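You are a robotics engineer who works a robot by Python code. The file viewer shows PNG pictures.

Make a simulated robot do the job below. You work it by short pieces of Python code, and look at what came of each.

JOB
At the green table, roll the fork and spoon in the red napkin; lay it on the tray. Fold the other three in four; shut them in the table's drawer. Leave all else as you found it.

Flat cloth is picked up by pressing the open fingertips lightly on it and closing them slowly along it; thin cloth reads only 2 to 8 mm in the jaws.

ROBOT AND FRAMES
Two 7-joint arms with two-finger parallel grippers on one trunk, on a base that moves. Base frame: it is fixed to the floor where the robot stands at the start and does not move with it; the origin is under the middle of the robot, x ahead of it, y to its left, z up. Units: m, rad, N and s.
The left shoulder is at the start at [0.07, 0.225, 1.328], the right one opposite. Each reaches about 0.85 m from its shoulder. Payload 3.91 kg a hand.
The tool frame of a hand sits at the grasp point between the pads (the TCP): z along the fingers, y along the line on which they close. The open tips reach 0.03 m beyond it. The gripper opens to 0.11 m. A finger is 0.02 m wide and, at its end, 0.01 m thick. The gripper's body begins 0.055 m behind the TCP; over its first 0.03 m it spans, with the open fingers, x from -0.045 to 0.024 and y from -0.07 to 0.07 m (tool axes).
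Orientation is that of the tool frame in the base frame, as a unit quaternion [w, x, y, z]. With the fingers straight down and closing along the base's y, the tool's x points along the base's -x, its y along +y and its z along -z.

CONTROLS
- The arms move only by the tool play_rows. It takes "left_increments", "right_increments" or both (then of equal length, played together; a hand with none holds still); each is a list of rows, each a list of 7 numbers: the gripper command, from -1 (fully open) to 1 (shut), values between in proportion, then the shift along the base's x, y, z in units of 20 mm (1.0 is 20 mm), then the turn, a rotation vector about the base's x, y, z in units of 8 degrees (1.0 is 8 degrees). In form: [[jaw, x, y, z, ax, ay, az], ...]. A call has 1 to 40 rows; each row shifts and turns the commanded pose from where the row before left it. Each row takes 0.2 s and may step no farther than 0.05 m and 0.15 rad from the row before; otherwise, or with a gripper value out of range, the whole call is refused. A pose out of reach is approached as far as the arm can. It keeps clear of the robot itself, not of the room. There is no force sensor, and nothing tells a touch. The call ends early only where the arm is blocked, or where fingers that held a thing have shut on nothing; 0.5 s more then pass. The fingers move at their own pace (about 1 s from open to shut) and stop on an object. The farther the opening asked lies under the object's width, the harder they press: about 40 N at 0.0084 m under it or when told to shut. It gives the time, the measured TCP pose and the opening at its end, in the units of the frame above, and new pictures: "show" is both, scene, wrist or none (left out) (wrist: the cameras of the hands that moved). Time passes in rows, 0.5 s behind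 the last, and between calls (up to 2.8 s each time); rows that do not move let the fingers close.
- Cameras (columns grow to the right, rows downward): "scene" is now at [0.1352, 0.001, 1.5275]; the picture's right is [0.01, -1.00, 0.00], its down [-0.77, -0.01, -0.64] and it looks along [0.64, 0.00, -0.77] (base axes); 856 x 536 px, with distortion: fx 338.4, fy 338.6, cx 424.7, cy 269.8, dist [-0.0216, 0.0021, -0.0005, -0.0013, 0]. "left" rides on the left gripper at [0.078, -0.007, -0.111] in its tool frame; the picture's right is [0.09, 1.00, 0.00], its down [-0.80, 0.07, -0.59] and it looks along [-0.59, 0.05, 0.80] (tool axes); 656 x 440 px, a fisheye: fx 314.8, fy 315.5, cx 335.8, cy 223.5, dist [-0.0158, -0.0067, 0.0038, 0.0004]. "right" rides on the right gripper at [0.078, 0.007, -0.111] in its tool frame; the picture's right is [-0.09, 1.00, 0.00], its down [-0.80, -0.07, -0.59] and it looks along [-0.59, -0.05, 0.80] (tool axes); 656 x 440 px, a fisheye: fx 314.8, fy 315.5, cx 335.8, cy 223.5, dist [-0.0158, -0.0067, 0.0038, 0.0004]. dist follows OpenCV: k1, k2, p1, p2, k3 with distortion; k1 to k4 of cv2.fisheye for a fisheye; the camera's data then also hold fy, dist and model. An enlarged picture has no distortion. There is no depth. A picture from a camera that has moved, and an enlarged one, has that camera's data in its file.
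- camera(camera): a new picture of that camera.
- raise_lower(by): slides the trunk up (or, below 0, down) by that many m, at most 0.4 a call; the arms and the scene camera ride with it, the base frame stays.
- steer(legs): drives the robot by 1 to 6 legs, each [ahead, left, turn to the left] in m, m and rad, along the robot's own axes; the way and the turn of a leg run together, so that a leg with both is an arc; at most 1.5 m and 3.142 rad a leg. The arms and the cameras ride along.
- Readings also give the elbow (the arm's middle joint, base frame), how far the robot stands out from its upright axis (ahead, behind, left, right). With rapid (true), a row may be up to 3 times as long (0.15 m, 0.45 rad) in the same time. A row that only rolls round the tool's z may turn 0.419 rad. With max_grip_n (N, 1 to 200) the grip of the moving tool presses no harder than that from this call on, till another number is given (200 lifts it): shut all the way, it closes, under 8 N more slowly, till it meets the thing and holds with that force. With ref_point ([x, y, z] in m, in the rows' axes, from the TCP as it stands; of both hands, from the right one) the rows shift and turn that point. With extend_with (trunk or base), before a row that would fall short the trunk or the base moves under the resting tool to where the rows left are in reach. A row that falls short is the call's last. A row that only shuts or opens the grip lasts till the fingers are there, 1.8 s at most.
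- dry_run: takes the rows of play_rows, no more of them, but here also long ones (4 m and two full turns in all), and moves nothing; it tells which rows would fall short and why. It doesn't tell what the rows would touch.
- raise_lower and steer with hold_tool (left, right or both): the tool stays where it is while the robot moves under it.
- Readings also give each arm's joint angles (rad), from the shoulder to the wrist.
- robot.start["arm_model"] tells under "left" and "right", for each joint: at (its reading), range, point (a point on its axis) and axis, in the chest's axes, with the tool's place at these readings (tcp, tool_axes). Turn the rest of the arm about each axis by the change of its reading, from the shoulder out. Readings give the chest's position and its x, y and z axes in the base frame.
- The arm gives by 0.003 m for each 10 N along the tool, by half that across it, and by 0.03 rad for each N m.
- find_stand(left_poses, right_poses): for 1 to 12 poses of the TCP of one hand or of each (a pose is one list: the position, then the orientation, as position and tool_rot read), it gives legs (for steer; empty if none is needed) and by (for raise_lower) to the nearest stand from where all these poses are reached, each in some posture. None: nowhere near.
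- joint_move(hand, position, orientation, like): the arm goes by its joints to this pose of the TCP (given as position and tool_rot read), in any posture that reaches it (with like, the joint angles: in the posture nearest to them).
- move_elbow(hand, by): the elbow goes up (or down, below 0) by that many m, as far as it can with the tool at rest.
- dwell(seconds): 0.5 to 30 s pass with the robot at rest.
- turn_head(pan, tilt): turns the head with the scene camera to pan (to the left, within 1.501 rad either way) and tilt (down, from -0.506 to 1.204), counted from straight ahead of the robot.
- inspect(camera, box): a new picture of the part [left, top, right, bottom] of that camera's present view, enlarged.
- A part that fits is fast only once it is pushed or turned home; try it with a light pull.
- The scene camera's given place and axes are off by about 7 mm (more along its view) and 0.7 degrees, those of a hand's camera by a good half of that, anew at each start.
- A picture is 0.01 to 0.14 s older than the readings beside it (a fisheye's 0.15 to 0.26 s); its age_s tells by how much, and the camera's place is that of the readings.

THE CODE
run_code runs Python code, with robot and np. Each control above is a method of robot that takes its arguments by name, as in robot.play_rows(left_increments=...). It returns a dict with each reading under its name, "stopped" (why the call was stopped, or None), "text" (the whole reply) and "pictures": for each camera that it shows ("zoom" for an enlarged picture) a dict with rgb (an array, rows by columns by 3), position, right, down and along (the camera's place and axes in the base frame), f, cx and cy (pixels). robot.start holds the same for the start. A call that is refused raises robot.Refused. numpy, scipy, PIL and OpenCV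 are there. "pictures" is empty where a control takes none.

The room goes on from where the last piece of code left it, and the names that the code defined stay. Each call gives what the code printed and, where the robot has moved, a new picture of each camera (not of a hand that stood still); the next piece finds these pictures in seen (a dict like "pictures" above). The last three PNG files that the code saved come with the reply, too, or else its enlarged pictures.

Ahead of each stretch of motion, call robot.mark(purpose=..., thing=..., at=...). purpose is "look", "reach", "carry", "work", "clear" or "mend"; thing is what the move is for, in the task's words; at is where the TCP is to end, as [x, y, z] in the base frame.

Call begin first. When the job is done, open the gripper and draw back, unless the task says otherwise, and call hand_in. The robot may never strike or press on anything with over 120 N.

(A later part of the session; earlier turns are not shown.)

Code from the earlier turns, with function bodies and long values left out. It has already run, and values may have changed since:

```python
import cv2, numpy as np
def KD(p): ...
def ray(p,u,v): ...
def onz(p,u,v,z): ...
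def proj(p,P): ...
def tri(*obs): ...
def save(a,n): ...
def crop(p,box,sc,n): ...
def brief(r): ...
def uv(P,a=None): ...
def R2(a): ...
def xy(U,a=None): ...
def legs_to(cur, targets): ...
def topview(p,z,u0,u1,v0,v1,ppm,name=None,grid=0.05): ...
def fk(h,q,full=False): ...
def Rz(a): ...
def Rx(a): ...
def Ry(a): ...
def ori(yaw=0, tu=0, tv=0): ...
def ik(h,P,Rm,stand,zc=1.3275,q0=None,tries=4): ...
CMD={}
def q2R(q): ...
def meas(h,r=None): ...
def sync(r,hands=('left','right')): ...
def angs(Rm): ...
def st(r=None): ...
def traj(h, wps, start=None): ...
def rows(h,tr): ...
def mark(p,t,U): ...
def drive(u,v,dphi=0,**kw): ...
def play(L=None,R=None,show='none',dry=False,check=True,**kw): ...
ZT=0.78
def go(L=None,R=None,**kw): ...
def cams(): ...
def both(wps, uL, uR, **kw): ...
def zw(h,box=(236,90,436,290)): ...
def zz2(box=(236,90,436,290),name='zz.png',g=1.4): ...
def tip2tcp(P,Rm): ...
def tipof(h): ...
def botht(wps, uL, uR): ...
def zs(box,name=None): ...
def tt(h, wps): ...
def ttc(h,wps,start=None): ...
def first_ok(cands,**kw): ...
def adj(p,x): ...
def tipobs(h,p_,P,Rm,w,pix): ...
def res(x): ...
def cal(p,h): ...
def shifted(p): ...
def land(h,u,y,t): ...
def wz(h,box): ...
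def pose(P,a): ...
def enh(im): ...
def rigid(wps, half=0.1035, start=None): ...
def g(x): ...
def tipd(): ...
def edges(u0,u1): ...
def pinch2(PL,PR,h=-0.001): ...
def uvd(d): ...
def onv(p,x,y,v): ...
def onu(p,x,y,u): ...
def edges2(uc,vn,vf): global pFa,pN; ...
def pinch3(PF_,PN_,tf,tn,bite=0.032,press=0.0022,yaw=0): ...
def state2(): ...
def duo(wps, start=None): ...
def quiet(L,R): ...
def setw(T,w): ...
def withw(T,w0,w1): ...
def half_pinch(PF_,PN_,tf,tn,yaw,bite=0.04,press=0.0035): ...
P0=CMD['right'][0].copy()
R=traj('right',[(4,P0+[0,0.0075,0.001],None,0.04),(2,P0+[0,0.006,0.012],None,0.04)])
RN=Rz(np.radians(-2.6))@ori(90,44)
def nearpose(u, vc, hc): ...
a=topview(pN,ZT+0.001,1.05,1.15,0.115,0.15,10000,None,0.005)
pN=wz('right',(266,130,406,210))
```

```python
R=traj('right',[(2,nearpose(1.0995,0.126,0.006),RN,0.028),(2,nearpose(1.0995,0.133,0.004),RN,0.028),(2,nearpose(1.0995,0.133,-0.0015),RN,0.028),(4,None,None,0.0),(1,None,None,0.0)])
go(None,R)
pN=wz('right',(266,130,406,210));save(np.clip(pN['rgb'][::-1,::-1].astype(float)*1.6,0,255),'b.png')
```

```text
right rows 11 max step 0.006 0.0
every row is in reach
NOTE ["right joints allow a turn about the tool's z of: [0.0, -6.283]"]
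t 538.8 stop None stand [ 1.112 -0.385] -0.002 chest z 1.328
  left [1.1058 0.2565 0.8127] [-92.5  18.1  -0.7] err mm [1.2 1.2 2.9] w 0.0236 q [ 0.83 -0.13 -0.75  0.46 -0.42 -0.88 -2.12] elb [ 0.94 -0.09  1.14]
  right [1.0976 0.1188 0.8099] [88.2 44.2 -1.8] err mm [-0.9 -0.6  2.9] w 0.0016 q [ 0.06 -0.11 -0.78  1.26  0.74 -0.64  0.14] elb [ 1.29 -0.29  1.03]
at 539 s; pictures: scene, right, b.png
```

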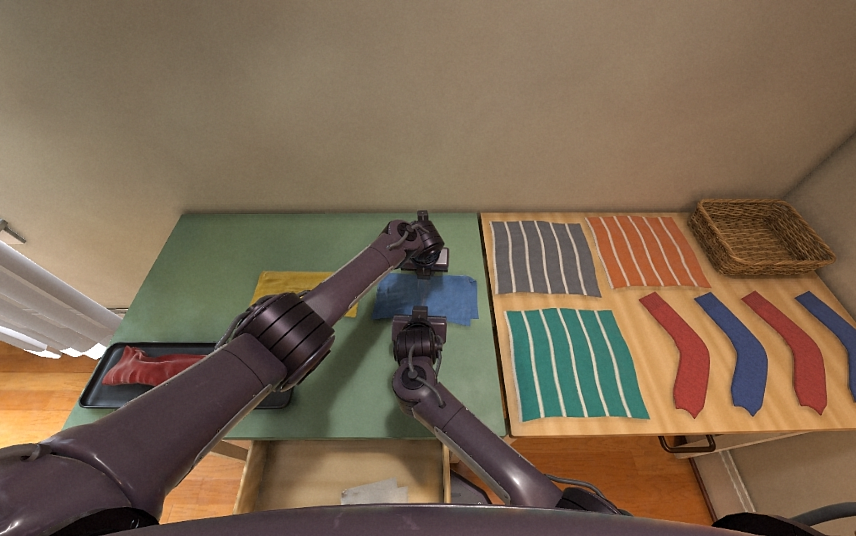

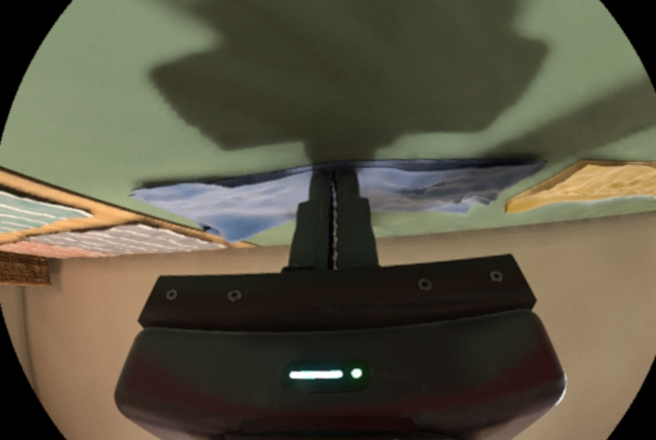

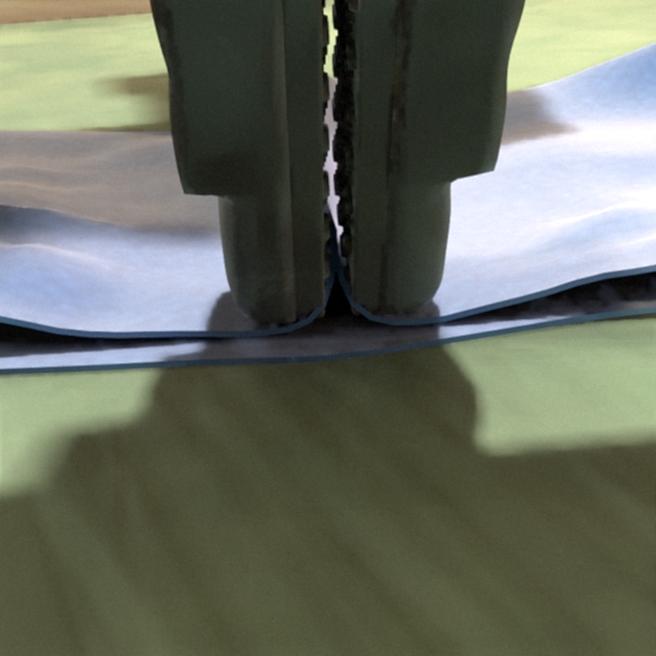

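```python
R=traj('right',[(2,nearpose(1.0995,0.135,0.006),RN,0.0),(3,nearpose(1.0995,0.146,0.003),RN,0.0),(1,nearpose(1.0995,0.146,0.001),RN,0.0),(2,None,None,0.026),(2,nearpose(1.0995,0.145,0.012),RN,0.038),(3,nearpose(1.0995,0.131,0.006),RN,0.038)])
go(None,R)
pN=wz('right',(246,110,426,210));save(np.clip(pN['rgb'][::-1,::-1].astype(float)*1.6,0,255),'b.png')
a=topview(pN,ZT+0.000,1.05,1.15,0.115,0.165,10000,None,0.005);save(np.clip(a.astype(float)*1.5,0,255),'a.png')
p=zs((350,255,500,349),'s.png')
```

```text
right rows 13 max step 0.0079 0.0
every row is in reach
NOTE ["right joints allow a turn about the tool's z of: [0.0, -6.283]"]
t 542.4 stop None stand [ 1.112 -0.385] -0.002 chest z 1.328
  left [1.1057 0.2565 0.8127] [-92.5  18.1  -0.7] err mm [1.1 1.3 2.9] w 0.0236 q [ 0.83 -0.13 -0.75  0.47 -0.42 -0.88 -2.12] elb [ 0.94 -0.09  1.14]
  right [1.0975 0.1163 0.8159] [88.1 43.8 -1.8] err mm [-1.1 -1.1  1.4] w 0.0377 q [ 0.05 -0.11 -0.78  1.29  0.75 -0.65  0.12] elb [ 1.29 -0.29  1.03]
at 542 s; pictures: scene, right, b.png, a.png, s.png
```

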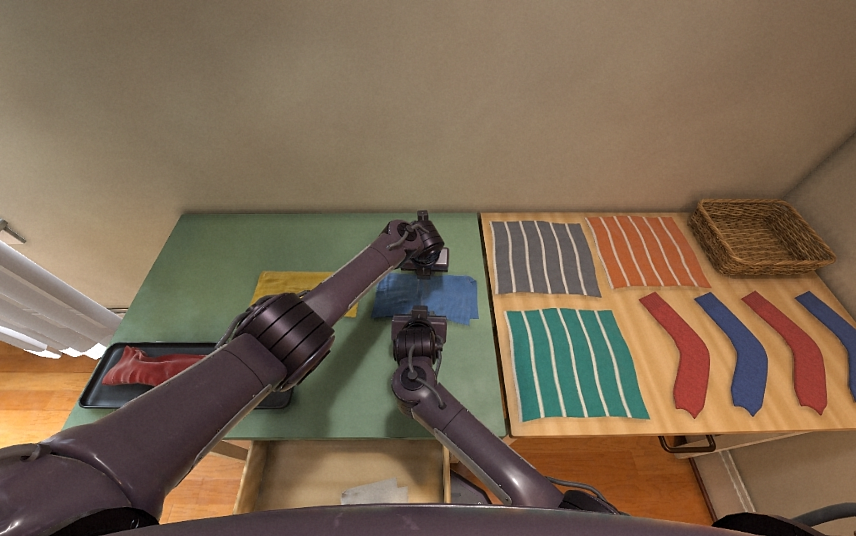

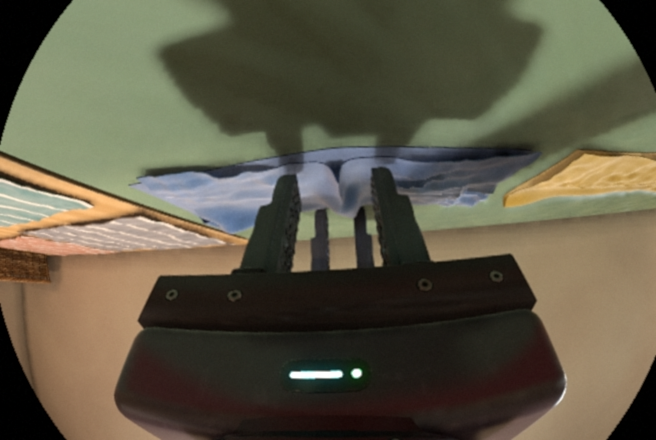

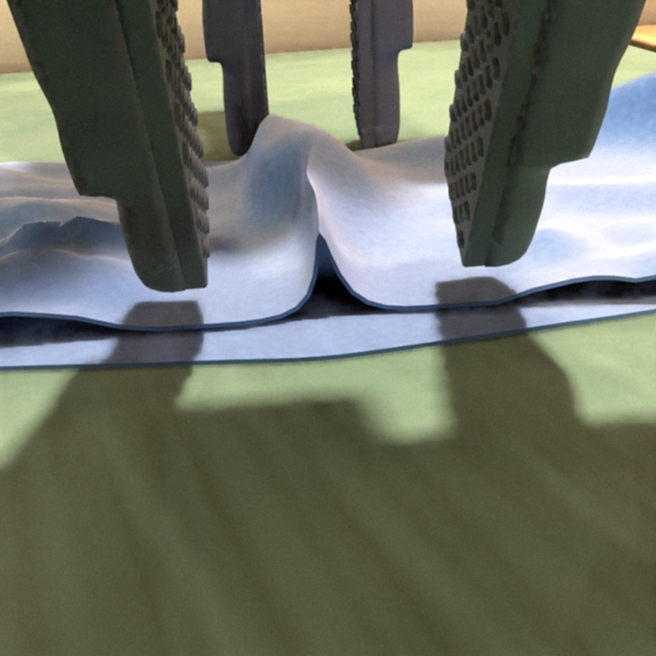

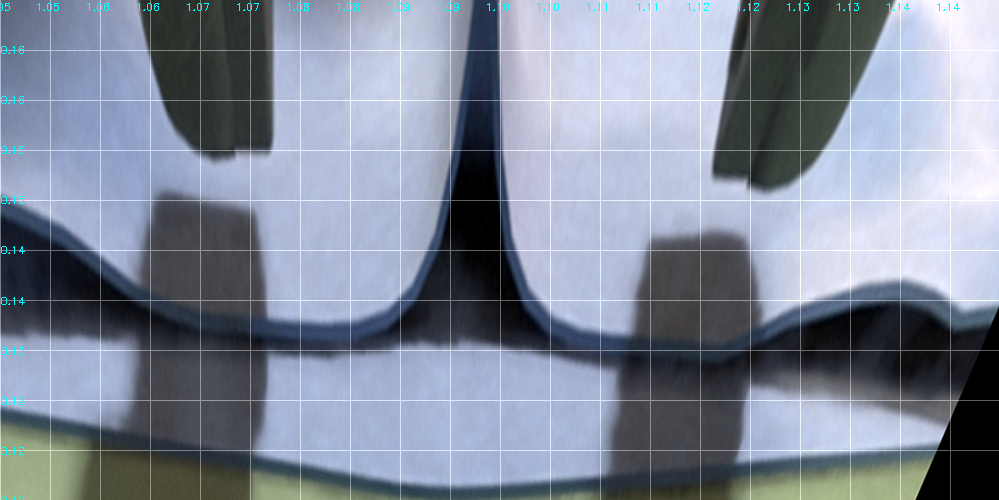

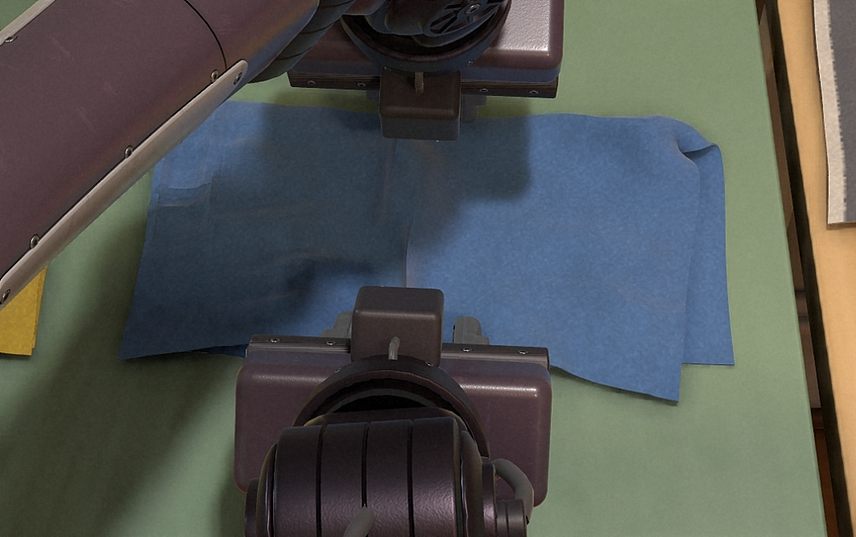

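```python
go(None,traj('right',[(1,nearpose(1.0995,0.131,0.002),RN,0.038),(2,nearpose(1.0995,0.131,-0.003),RN,0.038),(1,None,None,None),(4,None,None,0.022)]))
pN=wz('right',(266,130,406,210));save(np.clip(pN['rgb'][::-1,::-1].astype(float)*1.6,0,255),'b.png')
```

```text
right rows 8 max step 0.004 0.0
every row is in reach
NOTE ["right joints allow a turn about the tool's z of: [0.0, -6.283]"]
t 544.8 stop None stand [ 1.112 -0.385] -0.002 chest z 1.328
  left [1.1057 0.2564 0.8127] [-92.5  18.2  -0.8] err mm [1.1 1.2 2.9] w 0.0236 q [ 0.83 -0.13 -0.75  0.46 -0.42 -0.88 -2.12] elb [ 0.94 -0.09  1.14]
  right [1.0976 0.117  0.8094] [87.9 44.2 -2. ] err mm [-1.  -0.4  3.9] w 0.0212 q [ 0.05 -0.12 -0.77  1.26  0.74 -0.63  0.14] elb [ 1.29 -0.29  1.03]
at 545 s; pictures: scene, right, b.png
```

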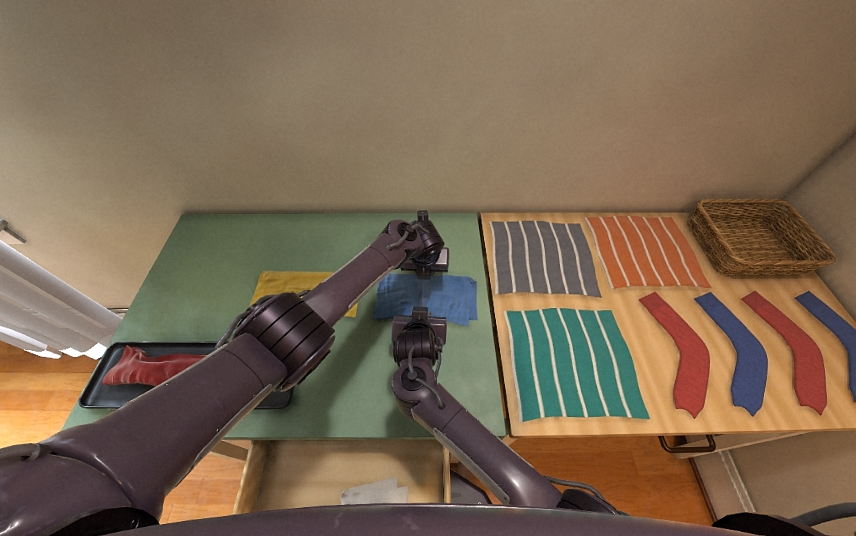

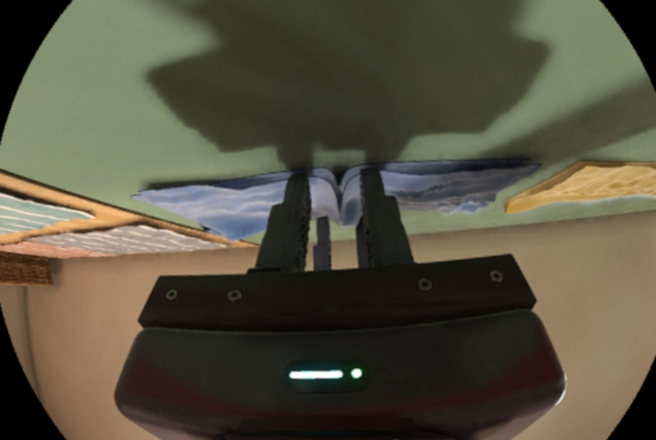

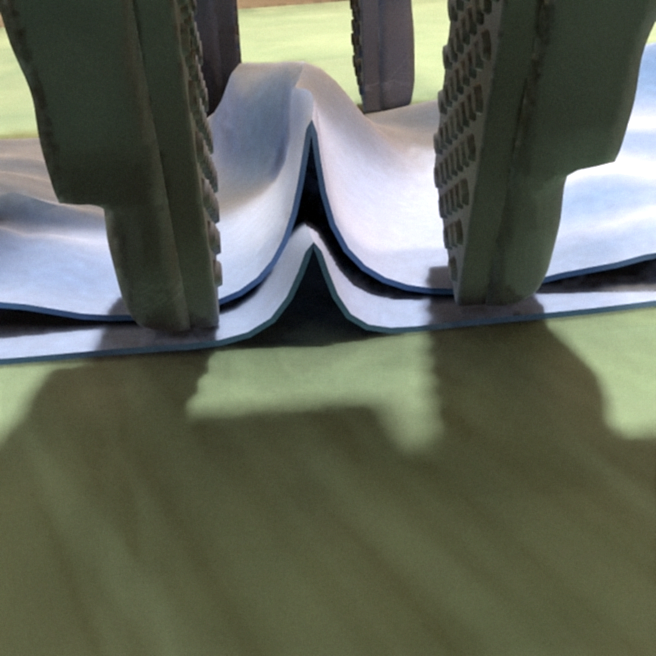

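```python
mark('reach','blue napkin: middle ridge',(1.105,0.256,0.81))
L=tt('left',[(4,None,None,0.0),(1,None,None,0.0)]);R=tt('right',[(4,None,None,0.0),(1,None,None,0.0)])
play(L,R,max_grip_n=40)
zz2();p=zs((350,255,500,349),'s.png')
S=state2();print(np.round(S,4));HF=S[4]+0.001
lift=[(3,(S[0],S[1]-0.002,ZT+0.035),S[3],HF,-18,44,0),(8,(S[0],S[1]-0.02,ZT+0.155),S[3]+6,HF,-17,42,0)]
L,R=duo(lift);print(quiet(L,R))
```

```text
NOTE ["left joints allow a turn about the tool's z of: [1.222, -1.222]", "right joints allow a turn about the tool's z of: [0.0, -6.283]"]
t 548.2 stop None stand [ 1.112 -0.385] -0.002 chest z 1.328
  left [1.1056 0.2565 0.8127] [-92.3  18.1  -1. ] err mm [1.  1.3 2.9] w 0.0 q [ 0.83 -0.13 -0.75  0.47 -0.43 -0.88 -2.11] elb [ 0.94 -0.09  1.14]
  right [1.0968 0.1172 0.8093] [88.1 44.5 -1.6] err mm [-1.8 -0.2  3.8] w 0.0022 q [ 0.05 -0.12 -0.77  1.26  0.73 -0.62  0.14] elb [ 1.29 -0.29  1.03]
[  1.1021   0.1973   0.7893 -92.4978   0.0648 -18.      44.       0.      -0.0022  -0.1022   0.0004]
every row is in reach
at 548 s; pictures: scene, right, left, zz.png, s.png
```

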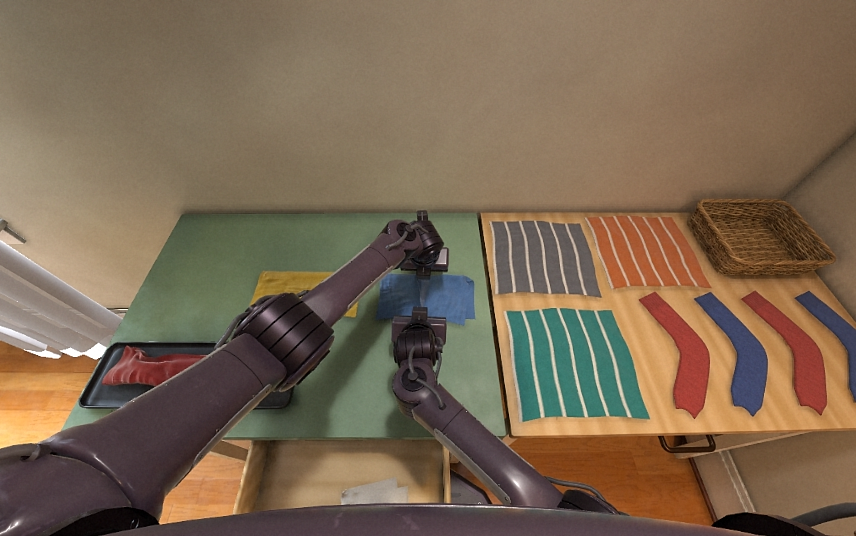

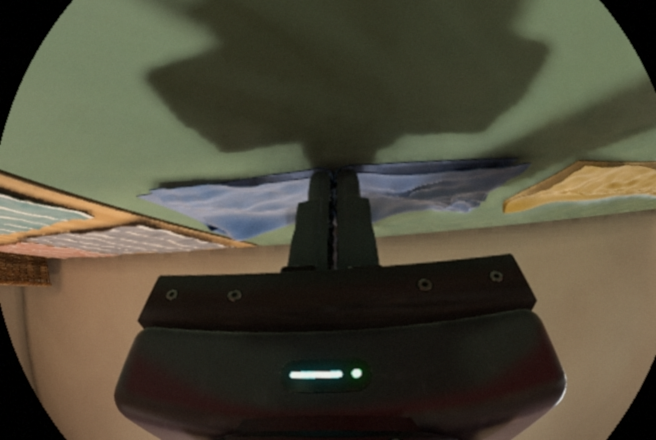

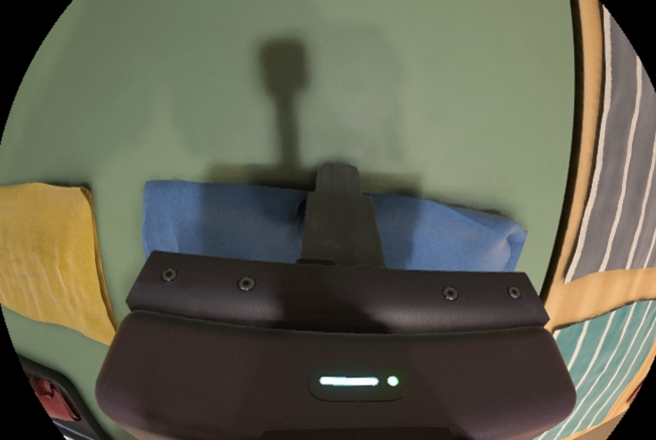

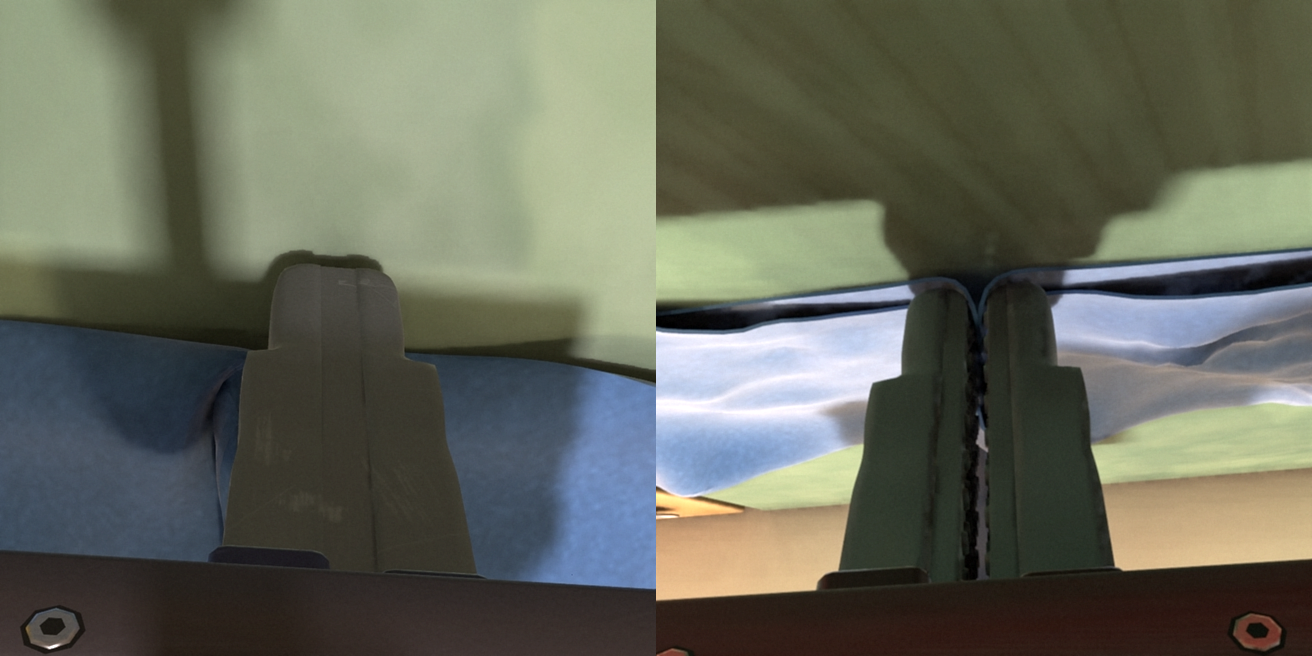

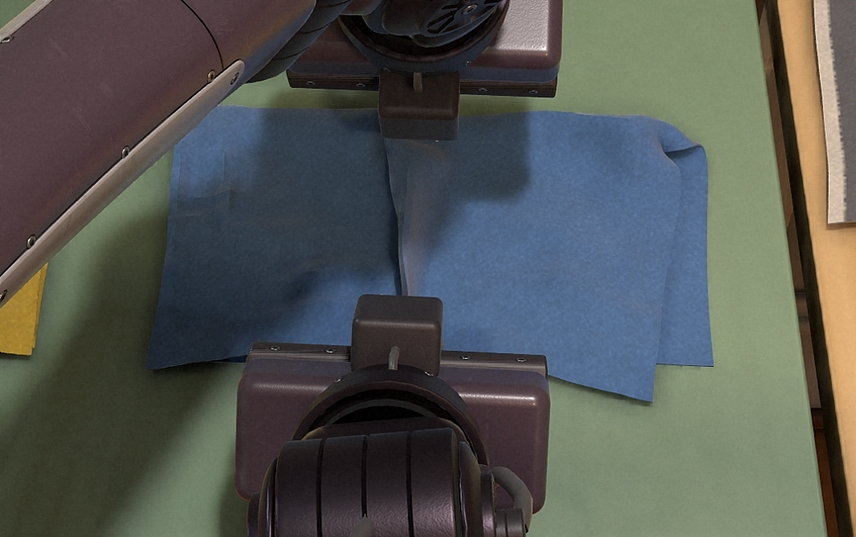

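```python
mark('mend','blue napkin: left pinch took nothing',(1.10,0.245,0.81))
RF=Rz(np.radians(-2.5))@ori(-90,14)
L=traj('left',[(2,tip2tcp((1.105,0.267,ZT+0.016),CMD['left'][1]),None,0.0),(3,tip2tcp((1.102,0.258,ZT+0.03),RF),RF,0.04)])
go(L,None)
pFa=wz('left',(216,100,456,270));save(np.clip(pFa['rgb'].astype(float)*1.6,0,255),'b.png')
pFb=wz('left',(106,0,566,300));b=topview(pFb,ZT+0.002,0.95,1.26,0.2,0.285,4000,None,0.01);save(np.clip(b.astype(float)*1.5,0,255),'a.png')
p=zs((395,260,455,298),'s.png')
```

```text
left rows 5 max step 0.0082 0.023
every row is in reach
NOTE ["left joints allow a turn about the tool's z of: [1.571, -1.571]"]
t 550.3 stop None stand [ 1.112 -0.385] -0.002 chest z 1.328
  left [1.1014 0.2498 0.8398] [-92.4  13.9  -0.8] err mm [-0.2 -1.   0.7] w 0.04 q [ 0.83 -0.1  -0.67  0.58 -0.58 -1.02 -2.05] elb [ 0.93 -0.09  1.14]
  right [1.0968 0.1173 0.8093] [88.1 44.5 -1.6] err mm [-1.8 -0.1  3.8] w 0.0022 q [ 0.05 -0.11 -0.77  1.26  0.73 -0.62  0.14] elb [ 1.29 -0.29  1.03]
at 550 s; pictures: scene, left, b.png, a.png, s.png
```

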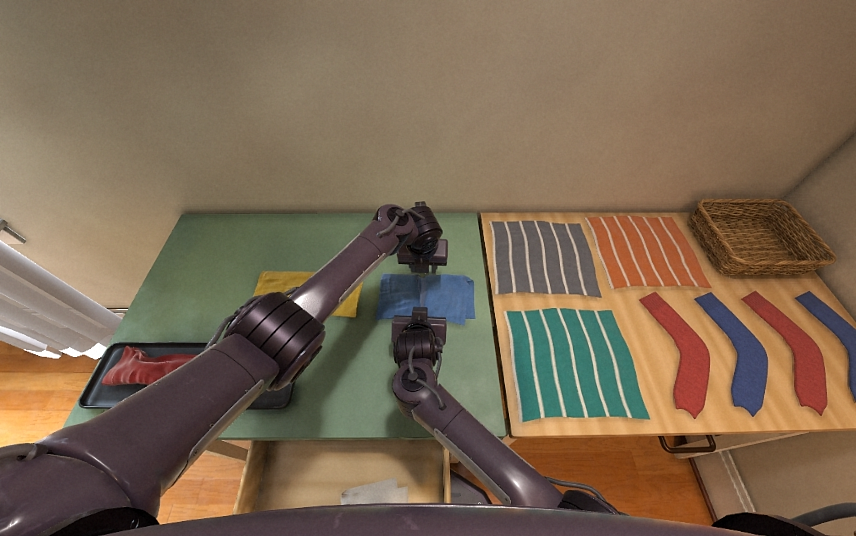

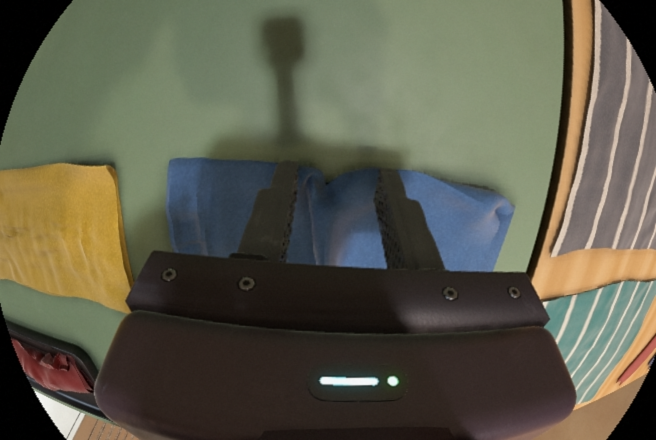

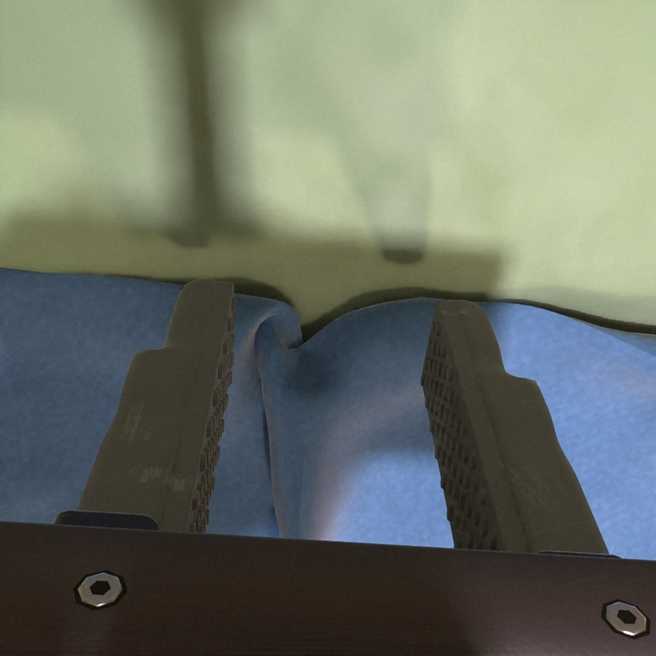

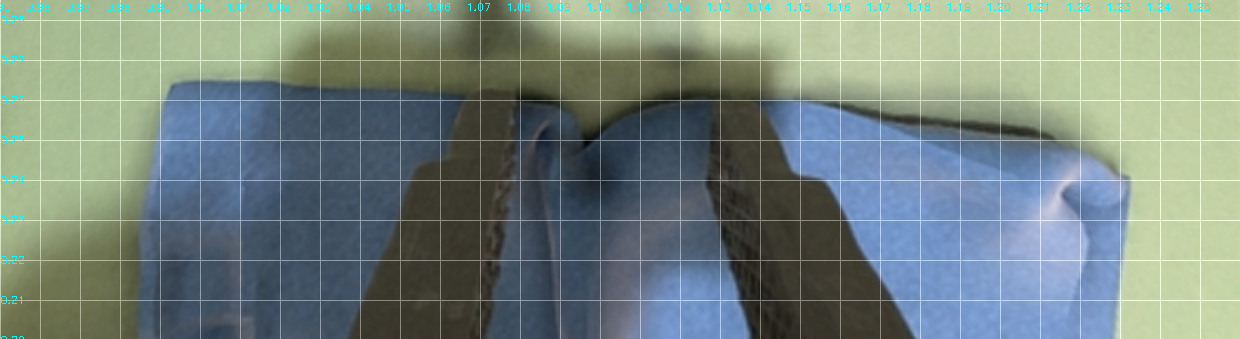

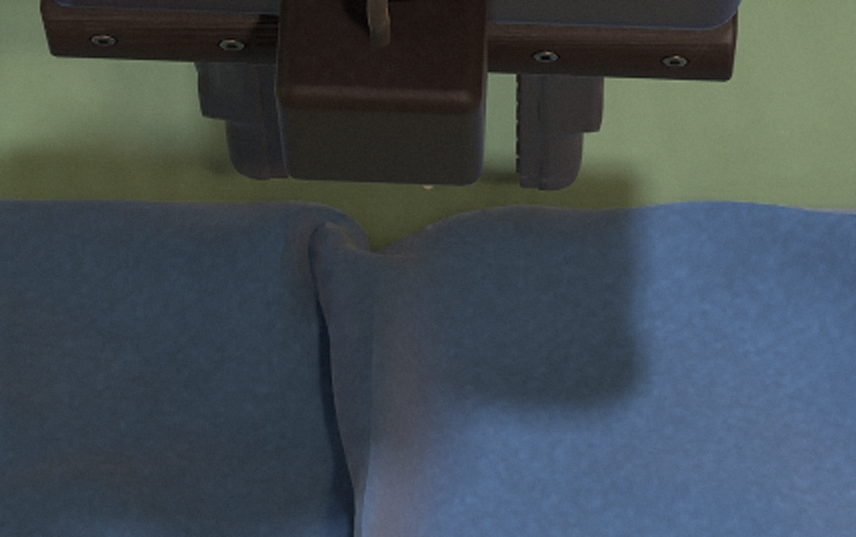

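```python
RF=Rz(np.radians(-2.5))@ori(-90,12)
def farpose(u,vc,hc,t=12,Rm=None):
    t=np.radians(t);return tip2tcp((u,vc+0.01*np.cos(t),ZT+hc+0.01*np.sin(t)),RF if Rm is None else Rm)
L=traj('left',[(3,farpose(1.098,0.247,0.006),RF,0.042),(2,farpose(1.098,0.247,-0.0005),RF,0.042),(4,farpose(1.0895,0.2475,-0.0005),RF,0.063),(2,farpose(1.0905,0.2475,0.012),RF,0.063),(2,farpose(1.103,0.246,0.012),RF,0.04)])
go(L,None)
pFa=wz('left',(216,100,456,270));save(np.clip(pFa['rgb'].astype(float)*1.6,0,255),'b.png')
pFb=wz('left',(106,0,566,300));b=topview(pFb,ZT+0.002,0.95,1.26,0.2,0.285,4000,None,0.01);save(np.clip(b.astype(float)*1.5,0,255),'a.png')
p=zs((350,255,500,349),'s.png')
```

```text
left rows 13 max step 0.0091 0.012
every row is in reach
NOTE ["left joints allow a turn about the tool's z of: [1.047, -1.396]"]
t 553.4 stop None stand [ 1.112 -0.385] -0.002 chest z 1.3283
  left [1.1021 0.2484 0.8238] [-92.4  11.9  -0.6] err mm [-0.6 -1.1  0.4] w 0.0398 q [ 0.87 -0.15 -0.64  0.42 -0.52 -0.98 -2.13] elb [ 0.95 -0.08  1.15]
  right [1.0968 0.117  0.8094] [88.3 44.3 -1.9] err mm [-1.8 -0.4  3.9] w 0.0022 q [ 0.05 -0.12 -0.78  1.26  0.74 -0.63  0.13] elb [ 1.29 -0.29  1.03]
at 553 s; pictures: scene, left, b.png, a.png, s.png
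```

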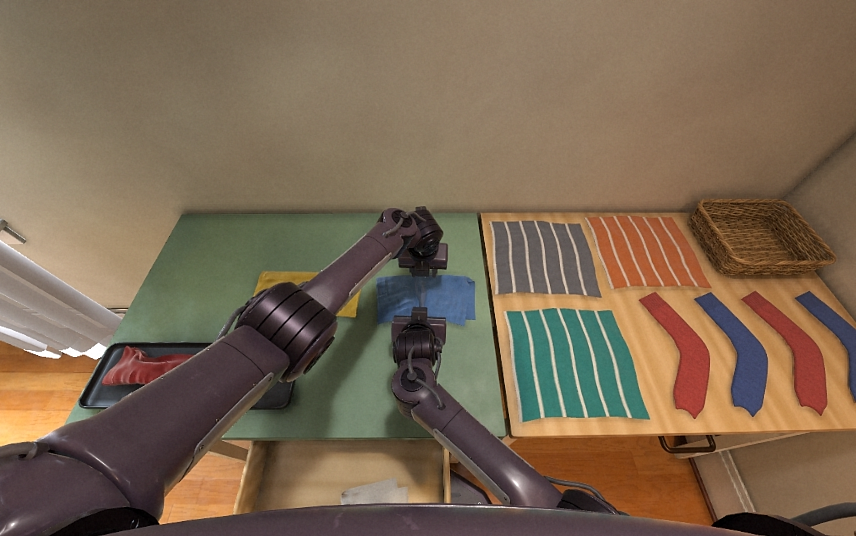

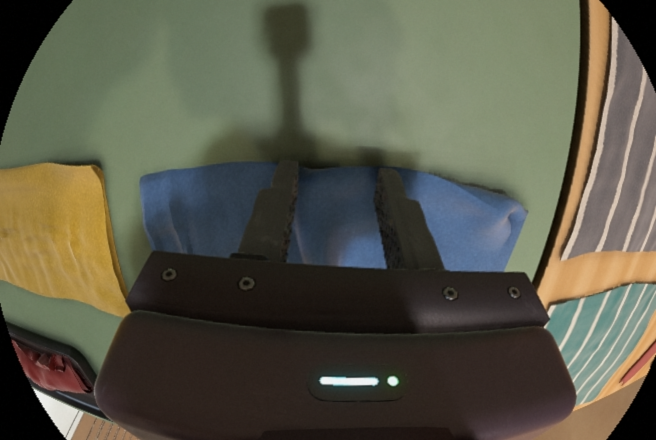

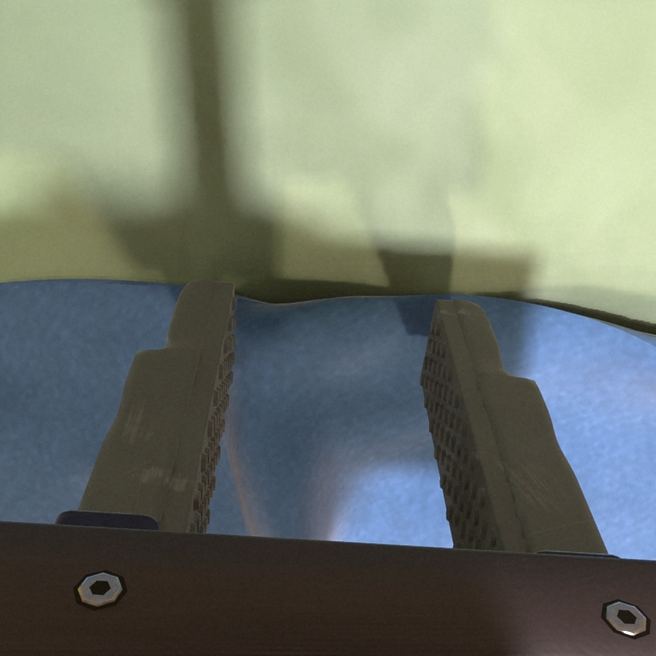

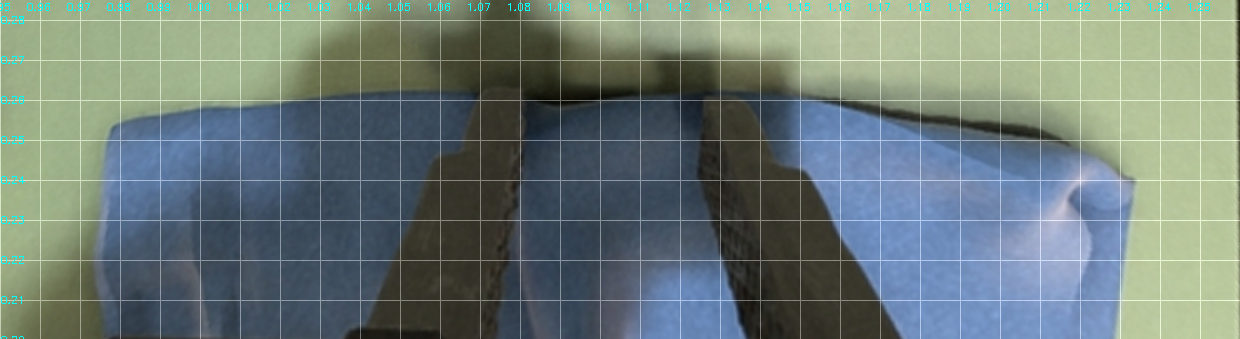

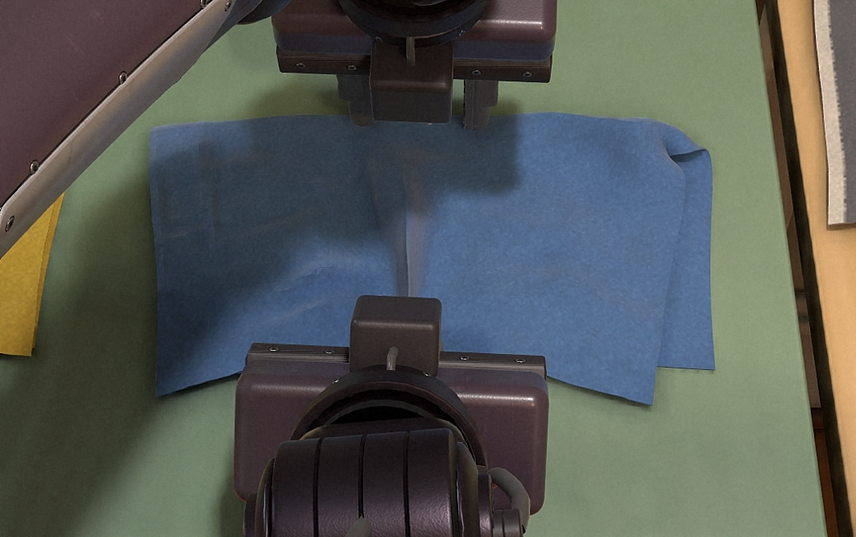

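```python
L=traj('left',[(1,farpose(1.103,0.245,0.007),RF,0.044),(2,farpose(1.103,0.245,-0.0018),RF,0.044),(1,None,None,None),(5,None,None,0.022)])
go(L,None)
pFa=wz('left',(256,120,416,250));save(np.clip(pFa['rgb'].astype(float)*1.6,0,255),'b.png')
p=zs((395,260,455,298),'s.png')
```

```text
left rows 9 max step 0.0056 0.0
every row is in reach
NOTE ["left joints allow a turn about the tool's z of: [0.873, -1.222]"]
t 556.7 stop None stand [ 1.112 -0.385] -0.002 chest z 1.3283
  left [1.1046 0.2492 0.8128] [-92.7  12.1  -0.8] err mm [1.9 0.6 3.2] w 0.0222 q [ 0.91 -0.2  -0.63  0.28 -0.44 -0.91 -2.21] elb [ 0.96 -0.07  1.16]
  right [1.097  0.117  0.8094] [88.3 44.3 -1.9] err mm [-1.6 -0.4  3.9] w 0.0022 q [ 0.05 -0.12 -0.77  1.26  0.74 -0.63  0.13] elb [ 1.29 -0.29  1.03]
at 557 s; pictures: scene, left, b.png, s.png
```

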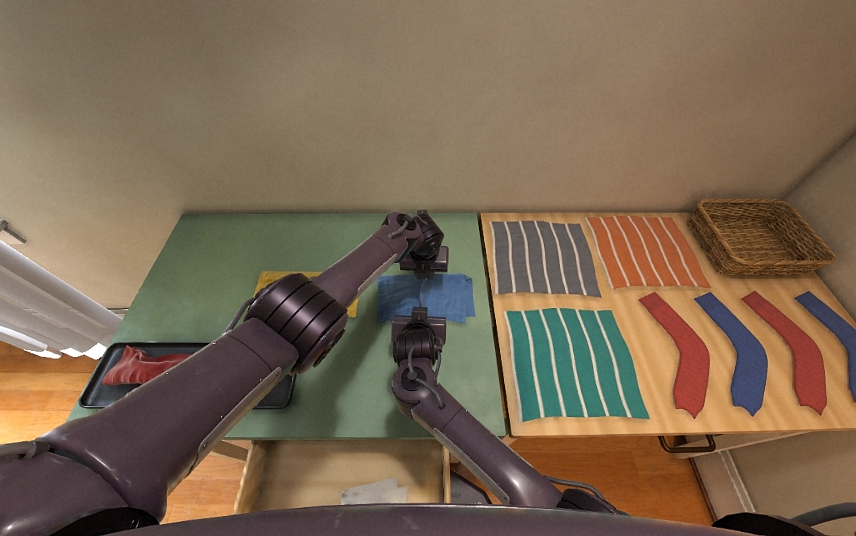

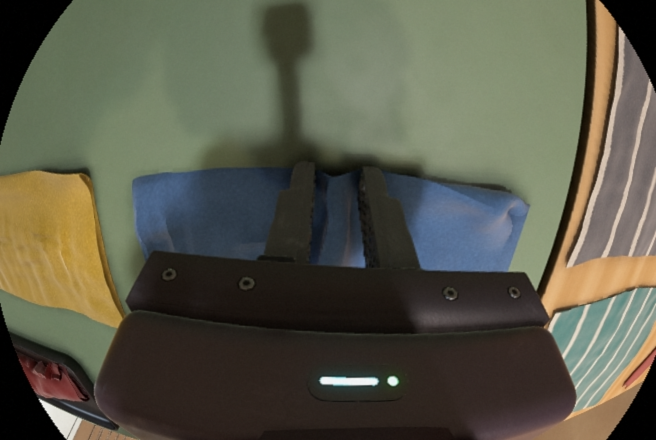

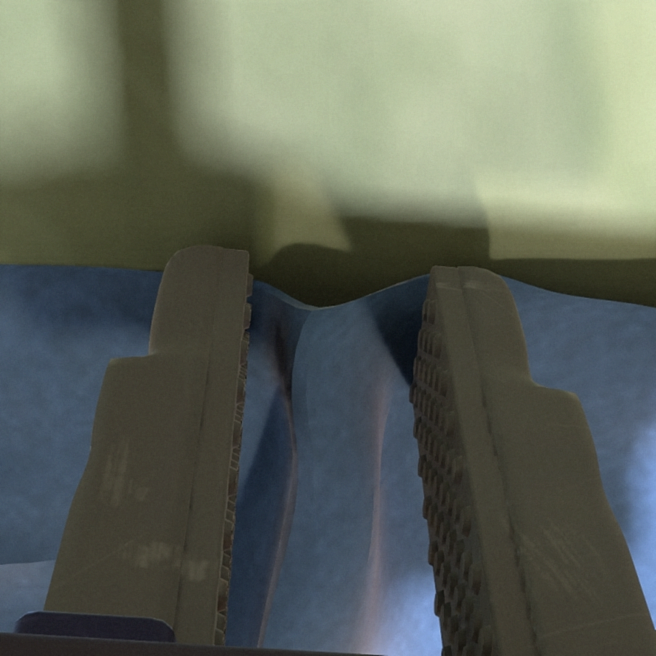

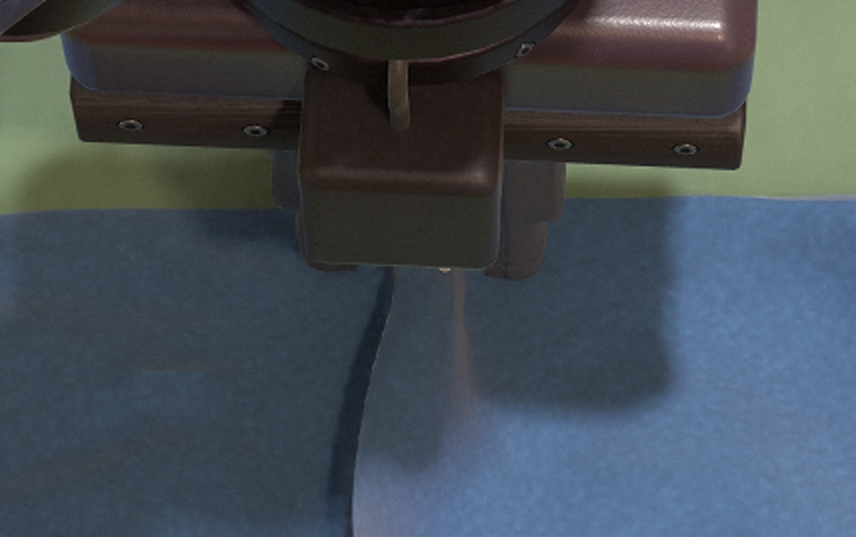

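```python
play(tt('left',[(4,None,None,0.0),(1,None,None,0.0)]),None,max_grip_n=40)
pFa=wz('left',(256,120,416,250));save(np.clip(pFa['rgb'].astype(float)*1.6,0,255),'b.png')
p=zs((350,255,500,349),'s.png')
S=state2();print(np.round(S,4));HF=S[4]+0.0012
lift=[(3,(S[0],S[1]-0.002,ZT+0.035),S[3],HF,-13,44,0),(8,(S[0],S[1]-0.02,ZT+0.155),S[3]+6,HF,-14,42,0)]
L,R=duo(lift);print(quiet(L,R))
```

```text
NOTE ["left joints allow a turn about the tool's z of: [0.873, -1.222]"]
t 563.6 stop None stand [ 1.112 -0.385] -0.002 chest z 1.3283
  left [1.1044 0.2493 0.8134] [-92.5  12.1  -1. ] err mm [1.7 0.7 3.8] w 0.0064 q [ 0.91 -0.2  -0.63  0.29 -0.46 -0.91 -2.2 ] elb [ 0.96 -0.08  1.16]
  right [1.097  0.117  0.8094] [88.3 44.3 -1.9] err mm [-1.6 -0.4  3.9] w 0.0022 q [ 0.05 -0.12 -0.78  1.26  0.74 -0.63  0.13] elb [ 1.29 -0.29  1.03]
[  1.1011   0.1929   0.7889 -91.7493   0.0603 -12.      44.       0.      -0.7507  -0.8507   0.0008]
every row is in reach
at 564 s; pictures: scene, left, b.png, s.png
```

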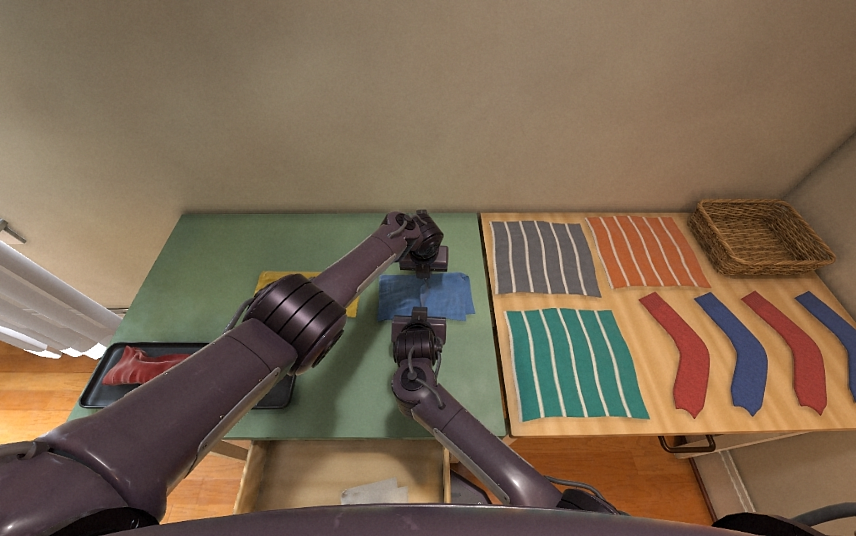

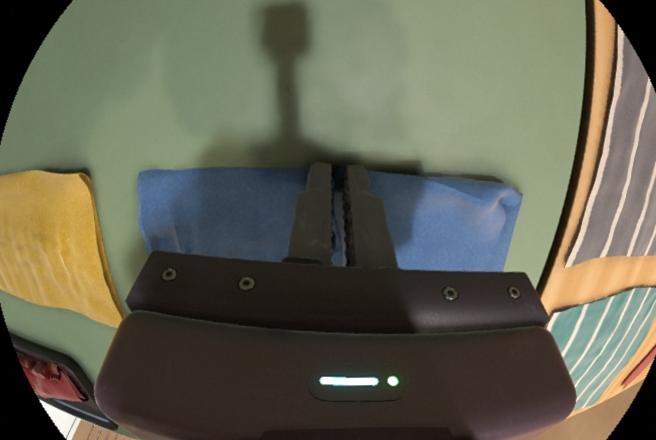

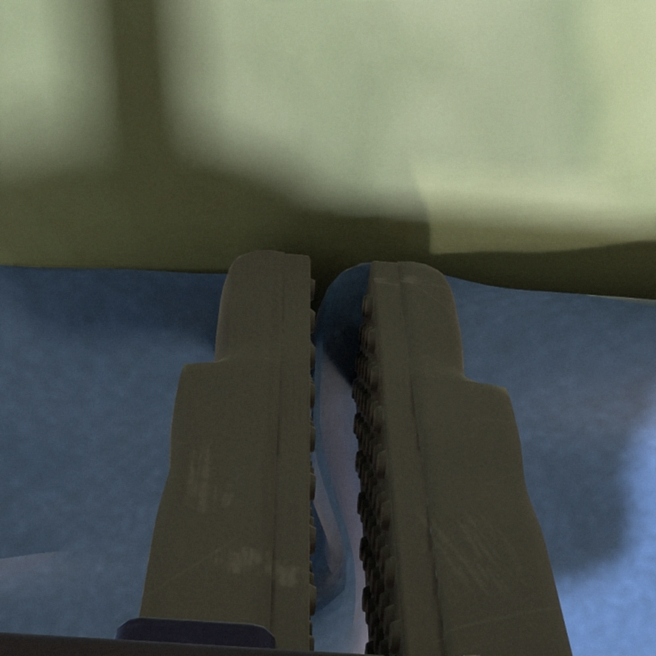

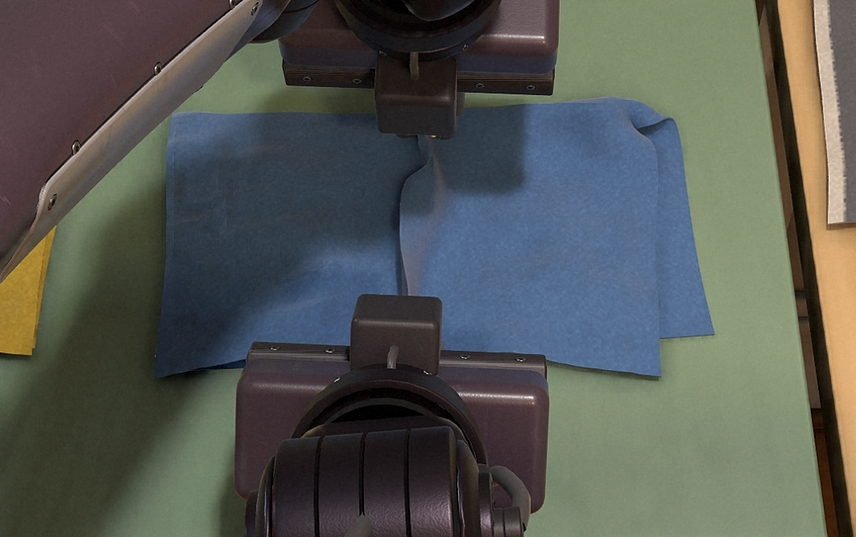

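```python
mark('work','blue napkin: fold in four',(S[0],S[1]+0.04,ZT+0.18))
L,R=duo([(2,(S[0],S[1]-0.001,ZT+0.02),S[3],HF,-12,44,0),(3,(S[0],S[1]-0.004,ZT+0.055),S[3],HF,-13,44,0)]);go(L,R)
zz2((216,90,456,270),g=1.6);p=zs((350,255,500,349),'s.png')
```

```text
left rows 5 max step 0.0143 0.009
right rows 5 max step 0.0143 0.004
every row is in reach
NOTE ["left joints allow a turn about the tool's z of: [2.618, -1.745]", "right joints allow a turn about the tool's z of: [0.175, -6.283]"]
t 565.2 stop None stand [ 1.112 -0.385] -0.002 chest z 1.3276
  left [1.1028 0.2449 0.8567] [-91.8  12.7  -0.3] err mm [-0.1 -0.4  0.3] w 0.002 q [ 0.82 -0.08 -0.63  0.65 -0.66 -1.1  -1.98] elb [ 0.93 -0.09  1.14]
  right [1.0982 0.1117 0.8515] [88.7 43.9 -1.7] err mm [-0.5 -0.4  0.7] w 0.0021 q [ 0.04 -0.08 -0.82  1.43  0.84 -0.74  0.03] elb [ 1.3  -0.29  1.03]
at 565 s; pictures: scene, right, left, zz.png, s.png
```

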